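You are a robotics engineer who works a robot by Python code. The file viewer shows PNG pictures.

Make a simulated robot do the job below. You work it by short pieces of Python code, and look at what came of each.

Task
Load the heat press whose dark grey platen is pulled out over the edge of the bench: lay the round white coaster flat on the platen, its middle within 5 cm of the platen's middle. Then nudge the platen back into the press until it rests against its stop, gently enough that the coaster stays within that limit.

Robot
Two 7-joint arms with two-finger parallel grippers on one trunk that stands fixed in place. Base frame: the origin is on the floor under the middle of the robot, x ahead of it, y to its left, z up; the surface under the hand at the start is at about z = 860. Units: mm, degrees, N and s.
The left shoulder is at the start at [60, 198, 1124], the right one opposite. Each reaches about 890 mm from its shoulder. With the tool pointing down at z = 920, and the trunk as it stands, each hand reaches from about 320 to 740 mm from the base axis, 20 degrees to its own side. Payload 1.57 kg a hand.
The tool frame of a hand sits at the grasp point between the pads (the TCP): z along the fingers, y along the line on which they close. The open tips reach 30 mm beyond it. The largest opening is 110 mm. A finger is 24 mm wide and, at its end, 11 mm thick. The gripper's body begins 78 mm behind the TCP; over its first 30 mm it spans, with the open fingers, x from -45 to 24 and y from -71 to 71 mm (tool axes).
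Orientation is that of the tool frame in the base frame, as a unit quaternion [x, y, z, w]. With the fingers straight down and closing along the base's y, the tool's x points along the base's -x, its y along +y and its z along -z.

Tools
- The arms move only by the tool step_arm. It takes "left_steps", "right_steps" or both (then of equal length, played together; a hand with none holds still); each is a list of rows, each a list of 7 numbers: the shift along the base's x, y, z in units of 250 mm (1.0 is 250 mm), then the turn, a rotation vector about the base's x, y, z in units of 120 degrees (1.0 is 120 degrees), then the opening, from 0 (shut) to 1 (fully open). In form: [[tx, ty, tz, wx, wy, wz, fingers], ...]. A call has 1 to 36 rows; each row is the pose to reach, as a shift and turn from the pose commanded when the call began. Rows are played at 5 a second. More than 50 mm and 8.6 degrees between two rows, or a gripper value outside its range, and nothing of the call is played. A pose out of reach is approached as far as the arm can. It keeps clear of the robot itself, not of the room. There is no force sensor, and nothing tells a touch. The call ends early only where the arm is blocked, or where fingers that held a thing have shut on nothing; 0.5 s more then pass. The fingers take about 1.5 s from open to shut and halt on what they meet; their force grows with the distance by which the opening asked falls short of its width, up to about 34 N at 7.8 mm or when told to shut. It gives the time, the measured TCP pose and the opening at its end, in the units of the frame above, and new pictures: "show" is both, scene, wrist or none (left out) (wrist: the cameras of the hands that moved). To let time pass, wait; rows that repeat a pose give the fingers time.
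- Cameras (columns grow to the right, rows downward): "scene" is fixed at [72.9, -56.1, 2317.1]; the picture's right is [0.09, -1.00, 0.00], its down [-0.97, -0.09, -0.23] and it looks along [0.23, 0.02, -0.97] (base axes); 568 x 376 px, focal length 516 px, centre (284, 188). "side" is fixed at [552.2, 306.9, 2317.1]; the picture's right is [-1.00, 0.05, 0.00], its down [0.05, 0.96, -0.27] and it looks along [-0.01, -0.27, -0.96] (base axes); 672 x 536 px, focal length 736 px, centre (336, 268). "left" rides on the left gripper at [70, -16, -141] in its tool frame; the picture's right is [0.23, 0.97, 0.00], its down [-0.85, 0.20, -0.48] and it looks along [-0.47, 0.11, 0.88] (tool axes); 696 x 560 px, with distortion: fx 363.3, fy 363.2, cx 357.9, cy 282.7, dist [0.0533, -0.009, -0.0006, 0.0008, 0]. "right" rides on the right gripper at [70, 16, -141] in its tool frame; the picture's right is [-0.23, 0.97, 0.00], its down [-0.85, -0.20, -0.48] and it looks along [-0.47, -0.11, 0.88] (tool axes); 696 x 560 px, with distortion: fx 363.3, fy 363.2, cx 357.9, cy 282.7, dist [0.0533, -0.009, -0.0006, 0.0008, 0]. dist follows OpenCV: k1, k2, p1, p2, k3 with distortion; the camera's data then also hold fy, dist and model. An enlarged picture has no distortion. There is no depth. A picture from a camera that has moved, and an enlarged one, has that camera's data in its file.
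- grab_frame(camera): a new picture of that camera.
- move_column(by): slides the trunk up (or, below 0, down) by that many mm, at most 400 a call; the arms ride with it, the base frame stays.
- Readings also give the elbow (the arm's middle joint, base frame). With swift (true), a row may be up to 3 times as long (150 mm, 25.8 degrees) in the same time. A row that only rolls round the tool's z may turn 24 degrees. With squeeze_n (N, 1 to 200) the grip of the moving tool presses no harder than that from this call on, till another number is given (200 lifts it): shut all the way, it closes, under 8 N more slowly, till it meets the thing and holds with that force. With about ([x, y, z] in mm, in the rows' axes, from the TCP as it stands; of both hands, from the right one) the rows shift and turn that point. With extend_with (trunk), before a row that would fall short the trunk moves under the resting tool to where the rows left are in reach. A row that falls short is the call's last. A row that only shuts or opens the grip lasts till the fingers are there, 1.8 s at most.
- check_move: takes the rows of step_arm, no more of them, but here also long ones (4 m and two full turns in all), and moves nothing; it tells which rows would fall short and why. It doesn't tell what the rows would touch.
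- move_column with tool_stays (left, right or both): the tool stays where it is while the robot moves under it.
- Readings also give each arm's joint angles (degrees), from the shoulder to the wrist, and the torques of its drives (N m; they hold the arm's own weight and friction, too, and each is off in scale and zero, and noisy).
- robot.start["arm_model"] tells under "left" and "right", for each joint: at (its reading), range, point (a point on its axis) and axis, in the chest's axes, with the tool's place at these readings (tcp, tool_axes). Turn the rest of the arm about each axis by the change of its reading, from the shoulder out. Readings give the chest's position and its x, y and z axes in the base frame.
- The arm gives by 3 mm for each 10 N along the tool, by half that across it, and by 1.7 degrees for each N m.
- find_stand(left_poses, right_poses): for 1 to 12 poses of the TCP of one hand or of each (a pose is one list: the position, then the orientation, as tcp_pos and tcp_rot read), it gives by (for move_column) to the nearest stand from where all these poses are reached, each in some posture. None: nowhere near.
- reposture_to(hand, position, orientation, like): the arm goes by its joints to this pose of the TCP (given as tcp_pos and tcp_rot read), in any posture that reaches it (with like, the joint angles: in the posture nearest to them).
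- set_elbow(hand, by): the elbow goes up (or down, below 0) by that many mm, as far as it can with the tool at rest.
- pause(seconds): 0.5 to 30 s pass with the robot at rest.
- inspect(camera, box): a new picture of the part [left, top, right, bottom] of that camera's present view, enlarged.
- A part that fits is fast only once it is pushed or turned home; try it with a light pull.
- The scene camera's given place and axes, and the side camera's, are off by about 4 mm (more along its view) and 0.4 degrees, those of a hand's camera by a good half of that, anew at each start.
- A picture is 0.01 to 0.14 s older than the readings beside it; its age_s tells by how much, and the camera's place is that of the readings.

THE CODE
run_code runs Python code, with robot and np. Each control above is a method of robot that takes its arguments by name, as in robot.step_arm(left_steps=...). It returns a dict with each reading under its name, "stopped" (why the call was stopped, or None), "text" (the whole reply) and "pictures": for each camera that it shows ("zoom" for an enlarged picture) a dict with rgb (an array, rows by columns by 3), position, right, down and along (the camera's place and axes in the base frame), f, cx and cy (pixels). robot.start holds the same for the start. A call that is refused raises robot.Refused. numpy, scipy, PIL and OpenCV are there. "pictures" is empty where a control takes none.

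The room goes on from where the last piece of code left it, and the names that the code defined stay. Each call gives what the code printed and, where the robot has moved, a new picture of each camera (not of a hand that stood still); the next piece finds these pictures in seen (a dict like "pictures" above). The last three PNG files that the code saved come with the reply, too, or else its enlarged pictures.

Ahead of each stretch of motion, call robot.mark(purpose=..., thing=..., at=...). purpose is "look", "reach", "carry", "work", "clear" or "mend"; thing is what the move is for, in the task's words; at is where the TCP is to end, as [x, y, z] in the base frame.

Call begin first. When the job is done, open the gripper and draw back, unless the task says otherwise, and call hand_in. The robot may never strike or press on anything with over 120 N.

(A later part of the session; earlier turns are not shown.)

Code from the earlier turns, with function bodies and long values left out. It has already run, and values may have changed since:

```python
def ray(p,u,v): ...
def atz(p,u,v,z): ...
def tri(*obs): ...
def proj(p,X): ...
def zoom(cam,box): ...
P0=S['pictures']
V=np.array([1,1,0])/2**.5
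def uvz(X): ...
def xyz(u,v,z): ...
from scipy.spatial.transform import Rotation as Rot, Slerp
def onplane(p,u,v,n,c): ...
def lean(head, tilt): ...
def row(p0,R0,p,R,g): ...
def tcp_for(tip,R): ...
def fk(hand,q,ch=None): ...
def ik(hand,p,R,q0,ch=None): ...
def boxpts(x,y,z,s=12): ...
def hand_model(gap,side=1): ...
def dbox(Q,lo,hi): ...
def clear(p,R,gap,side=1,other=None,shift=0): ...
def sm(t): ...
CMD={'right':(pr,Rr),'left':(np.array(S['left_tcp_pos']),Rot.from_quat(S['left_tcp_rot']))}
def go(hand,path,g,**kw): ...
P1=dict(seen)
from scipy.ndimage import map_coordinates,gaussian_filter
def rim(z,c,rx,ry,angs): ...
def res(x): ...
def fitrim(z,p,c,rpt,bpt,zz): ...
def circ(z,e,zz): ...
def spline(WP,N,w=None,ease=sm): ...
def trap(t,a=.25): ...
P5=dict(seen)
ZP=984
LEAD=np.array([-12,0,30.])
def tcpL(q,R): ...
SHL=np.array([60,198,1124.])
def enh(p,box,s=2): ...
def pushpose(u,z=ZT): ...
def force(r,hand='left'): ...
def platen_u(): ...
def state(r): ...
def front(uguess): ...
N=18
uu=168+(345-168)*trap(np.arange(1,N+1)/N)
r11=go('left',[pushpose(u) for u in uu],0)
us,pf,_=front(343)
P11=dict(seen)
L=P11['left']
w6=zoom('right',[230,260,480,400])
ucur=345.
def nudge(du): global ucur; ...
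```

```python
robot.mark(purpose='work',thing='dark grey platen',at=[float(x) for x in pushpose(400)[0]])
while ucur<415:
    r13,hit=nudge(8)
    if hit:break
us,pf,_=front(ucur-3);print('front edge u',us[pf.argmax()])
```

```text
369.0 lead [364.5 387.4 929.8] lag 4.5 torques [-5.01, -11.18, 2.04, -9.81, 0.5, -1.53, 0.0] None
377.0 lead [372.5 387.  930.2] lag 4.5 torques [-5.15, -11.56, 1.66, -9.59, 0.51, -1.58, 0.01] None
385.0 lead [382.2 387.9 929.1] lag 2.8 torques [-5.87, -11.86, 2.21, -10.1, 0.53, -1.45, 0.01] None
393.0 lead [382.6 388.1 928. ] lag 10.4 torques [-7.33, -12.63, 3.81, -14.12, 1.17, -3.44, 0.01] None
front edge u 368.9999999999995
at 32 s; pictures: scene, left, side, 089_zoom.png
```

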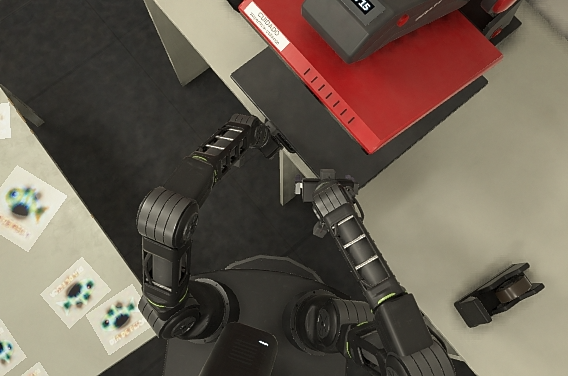

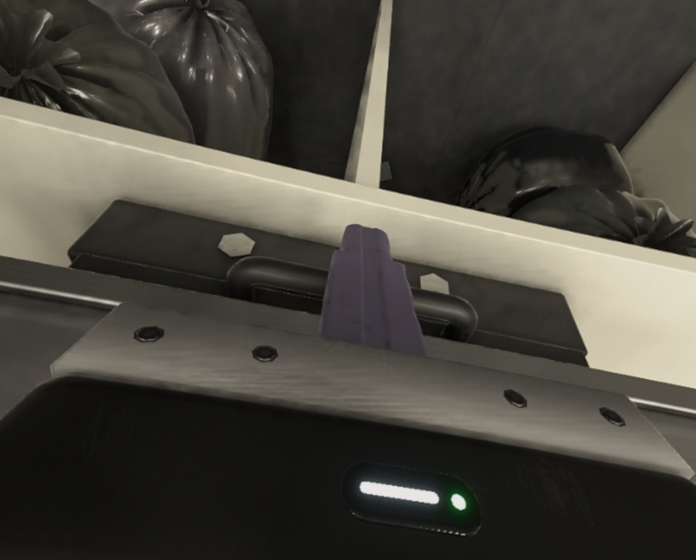

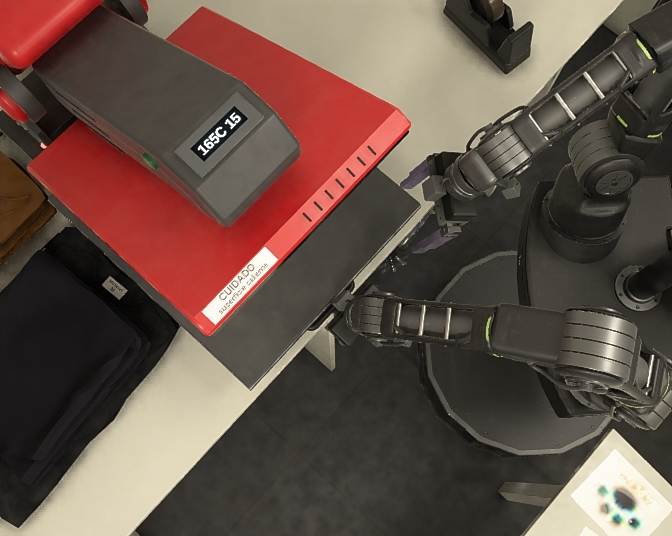

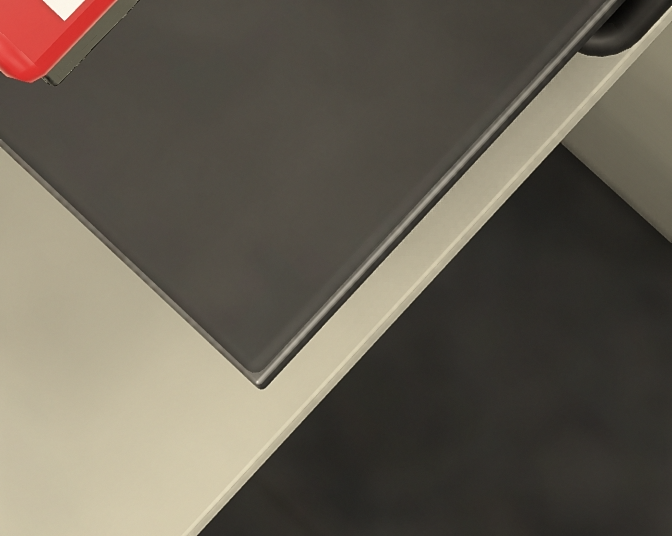

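```python
P13=dict(seen);L=P13['left']
z_end=_
print('corner',uvz(atz(z_end,260,381,ZP)))
w9=zoom('left',[40,180,200,300]);w10=zoom('left',[500,275,640,390])
w11=zoom('scene',[440,20,540,110])
print('base',[uvz(atz(L,*q,859)) for q in [(116,200),(563,294)]])
```

```text
corner [384.7 603.1 984. ]
base [array([437.9, 221.8, 859. ]), array([435.9, 563.1, 859. ])]
at 32 s; pictures: 091_zoom.png, 092_zoom.png, 093_zoom.png
```

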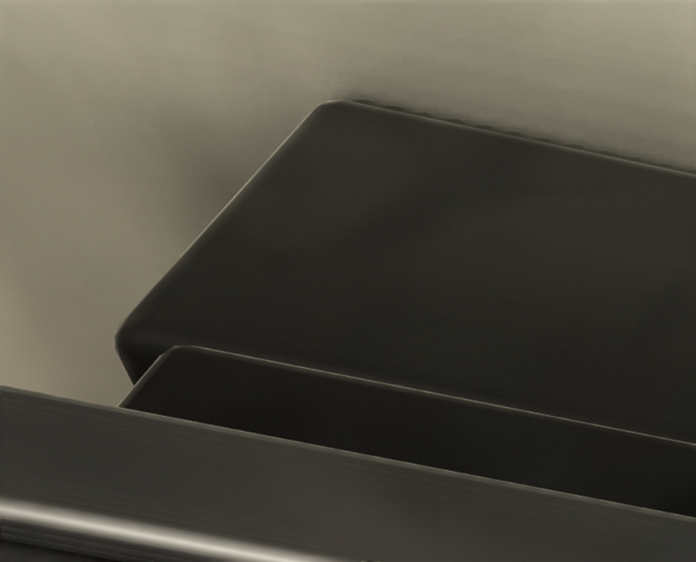

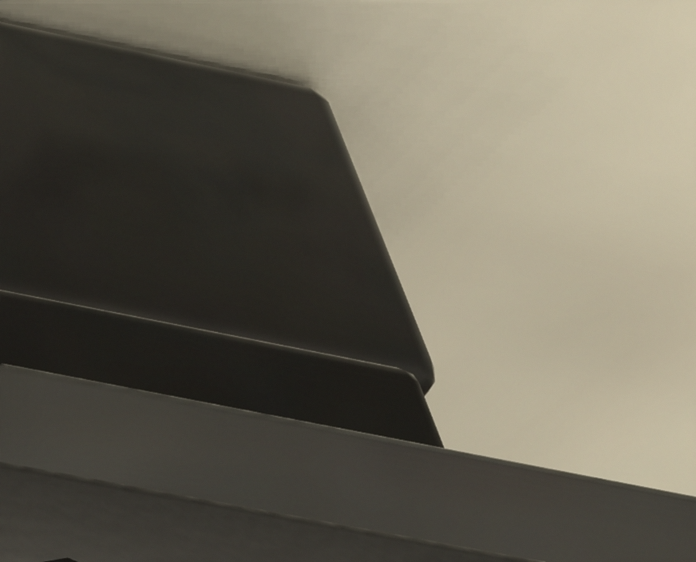

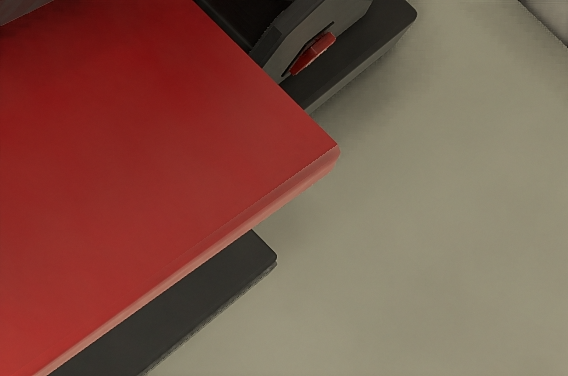

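```python
WB=np.array([[393,388,930,135,20],[362,388,938,135,21],[335,392,1000,135,28],[328,398,1082,135,36]],float)
ret=[];gs=[]
for i,q in enumerate(spline(WB,11)):
    R=lean(q[3],q[4]);p=tcpL(q,R);ret.append((p,R));gs.append(float(np.clip((i-2)/6,0,1)))
    print(q,gs[-1],round(np.linalg.norm(p-R.apply([0,0,243])-SHL)),clear(p,R,110*gs[-1],other=(*CMD['right'],110),shift=217))
p,R=ret[-1]
cam=dict(L);cam.update(position=p+R.apply([70,-16,-141]),right=R.apply([.227,.974,0]),down=R.apply([-.855,.199,-.479]),along=R.apply([-.466,.109,.878]))
print(proj(cam,np.array([xyz(654+a,368+b,988) for a,b in [(-47,0),(47,0),(0,-47),(0,47)]])))
print(robot.check_move(left_steps=[row(*CMD['left'],p,R,g) for (p,R),g in zip(ret,gs)])['text'])
```

```text
[388.1 388.  930.3 135.   20.1] 0.0 437 {'platen': 6, 'heat': 112, 'bench': 62, 'other': 72}
[375.3 388.  932.7 135.   20.4] 0.0 425 {'platen': 14, 'heat': 123, 'bench': 64, 'other': 70}
[361.2 388.  938.5 135.   21.1] 0.0 411 {'platen': 26, 'heat': 137, 'bench': 70, 'other': 68}
[349.6 388.7 953.2 135.   22.8] 0.16666666666666666 397 {'platen': 34, 'heat': 151, 'bench': 84, 'other': 69}
[339.9 390.4 978.  135.   25.6] 0.3333333333333333 384 {'platen': 44, 'heat': 163, 'bench': 108, 'other': 71}
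[ 334.5  392.2 1003.6  135.    28.4] 0.5 377 {'platen': 52, 'heat': 164, 'bench': 132, 'other': 78}
[ 331.4  393.9 1026.8  135.    30.8] 0.6666666666666666 374 {'platen': 65, 'heat': 162, 'bench': 155, 'other': 85}
[ 329.4  395.4 1048.1  135.    32.8] 0.8333333333333334 373 {'platen': 81, 'heat': 158, 'bench': 175, 'other': 84}
[ 328.3  396.7 1065.7  135.    34.5] 1.0 374 {'platen': 96, 'heat': 154, 'bench': 192, 'other': 77}
[ 328.   397.7 1077.6  135.    35.6] 1.0 375 {'platen': 106, 'heat': 152, 'bench': 204, 'other': 81}
[ 328.  398. 1082.  135.   36.] 1.0 376 {'platen': 109, 'heat': 151, 'bench': 208, 'other': 81}
[[303.8 295. ]
 [300.7 318.2]
 [269.  301.2]
 [334.5 313.8]]
every row is in reach
at 32 s; pictures: scene, side
```

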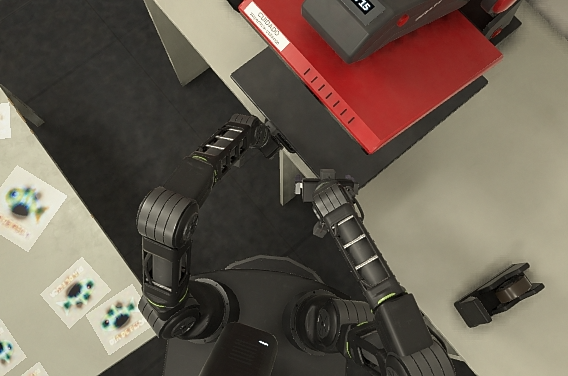

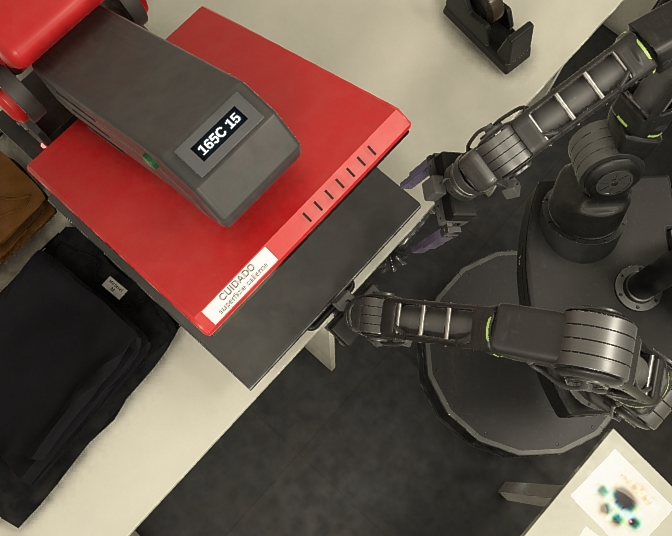

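```python
robot.mark(purpose='clear',thing='dark grey platen',at=[float(x) for x in ret[-1][0]])
r14=go('left',ret,gs)
us,pf,z_fin=front(390)
w12=zoom('left',[240,260,370,350])
```

```text
time_s: 34.0
left_tcp_pos: [493.5, 69.8, 1101.2]
left_tcp_rot: [0.363, 0.88, -0.118, 0.283]
left_finger_gap: 110.1
left_joint angles: [-43.7, 1.3, -29.5, 122.1, 1.9, 31.5, -36.4]
left_joint torques: [-2.66, -4.21, 2.89, -8.12, 0.3, -0.5, -0.02]
left_elbow: [100.5, 291.0, 1417.8]
right_tcp_pos: [390.3, -123.4, 1105.5]
right_tcp_rot: [-0.043, 0.975, 0.012, 0.217]
right_finger_gap: 109.8
right_joint angles: [-0.6, -17.0, 25.4, 135.9, -25.8, 46.1, 32.4]
right_joint torques: [-1.16, -2.32, 2.01, -9.24, -0.23, -0.32, 0.0]
right_elbow: [0.3, -285.5, 1416.1]
left joints allow a turn about the tool's z of: [130.0, -210.0]
trunk travel left (down, up): [-572.0, 18.0]
chest position: [0.7, -0.8, 1122.6]
chest axes: [[1.0, 0.0, -0.0007], [0.0, 1.0, 0.0], [0.0007, 0.0, 1.0]]
stopped None err uvz [-1.1  0.3  2. ] rot err [0.1 0.3 0.1] tip [ 307.4  398.3 1069.8]
at 34 s; pictures: scene, left, side, 097_zoom.png, 098_zoom.png
```

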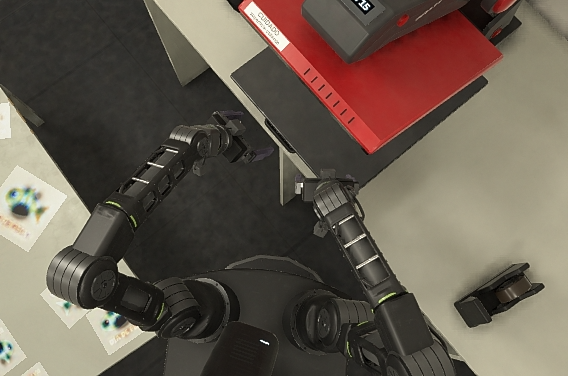

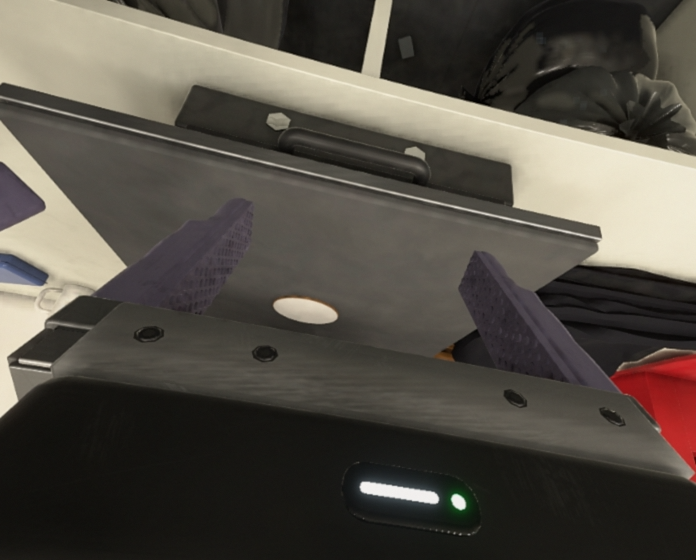

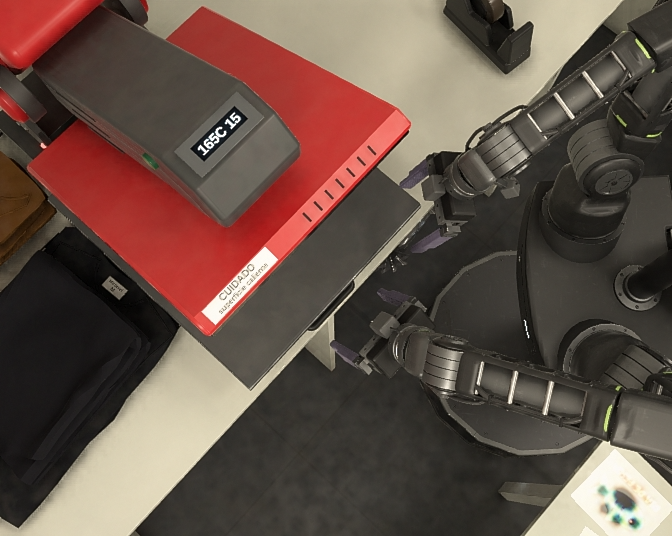

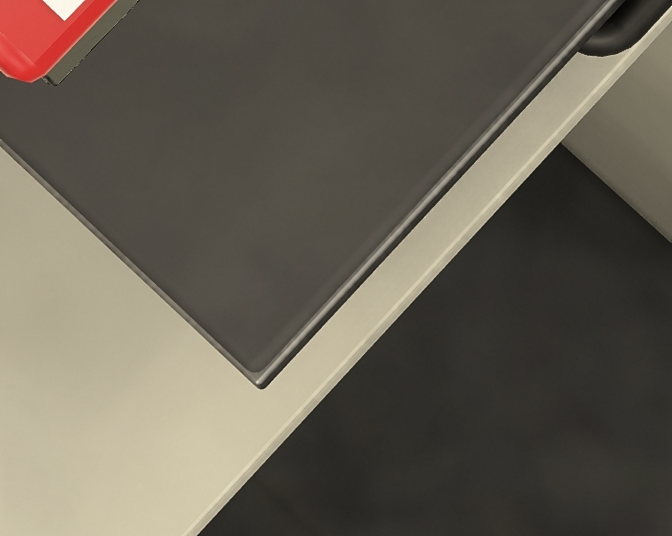

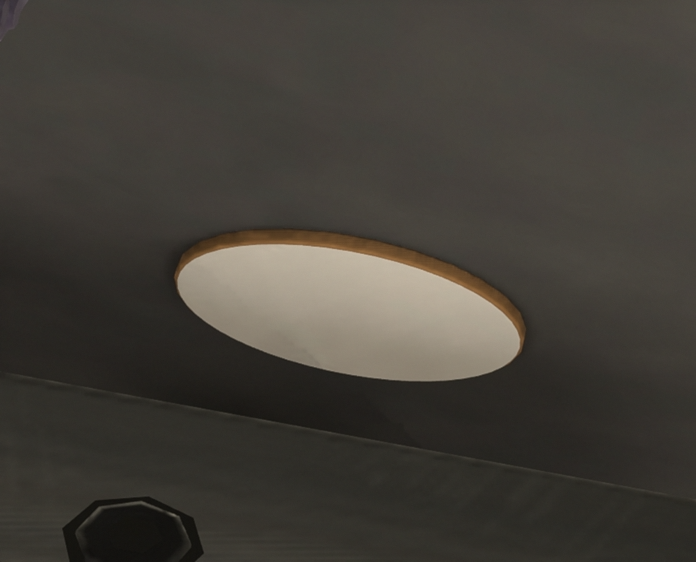

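```python
pts=np.array([(177,282),(200,255),(280,244),(380,257),(470,292),(521,340),(490,372),(420,381),(320,367),(220,326)],float)
for zz in (986,988,990):print(zz,circ(w12,pts,zz))
f=uvz(atz(z_fin,260,381,ZP));b=uvz(atz(w11,277,260,ZP));print('front left',f,'rear right',b,'middle',(f+b)/2)
```

```text
986 ([671.27, 374.1, 47.54], np.float64(0.32))
988 ([665.85, 374.18, 47.03], np.float64(0.32))
990 ([660.42, 374.27, 46.53], np.float64(0.32))
front left [384.7 603.1 984. ] rear right [928.2 129.1 984. ] middle [656.4 366.1 984. ]
at 34 s; pictures: none, as the robot has not moved
```

Request:
hand_in()

```text
Handed in.
```

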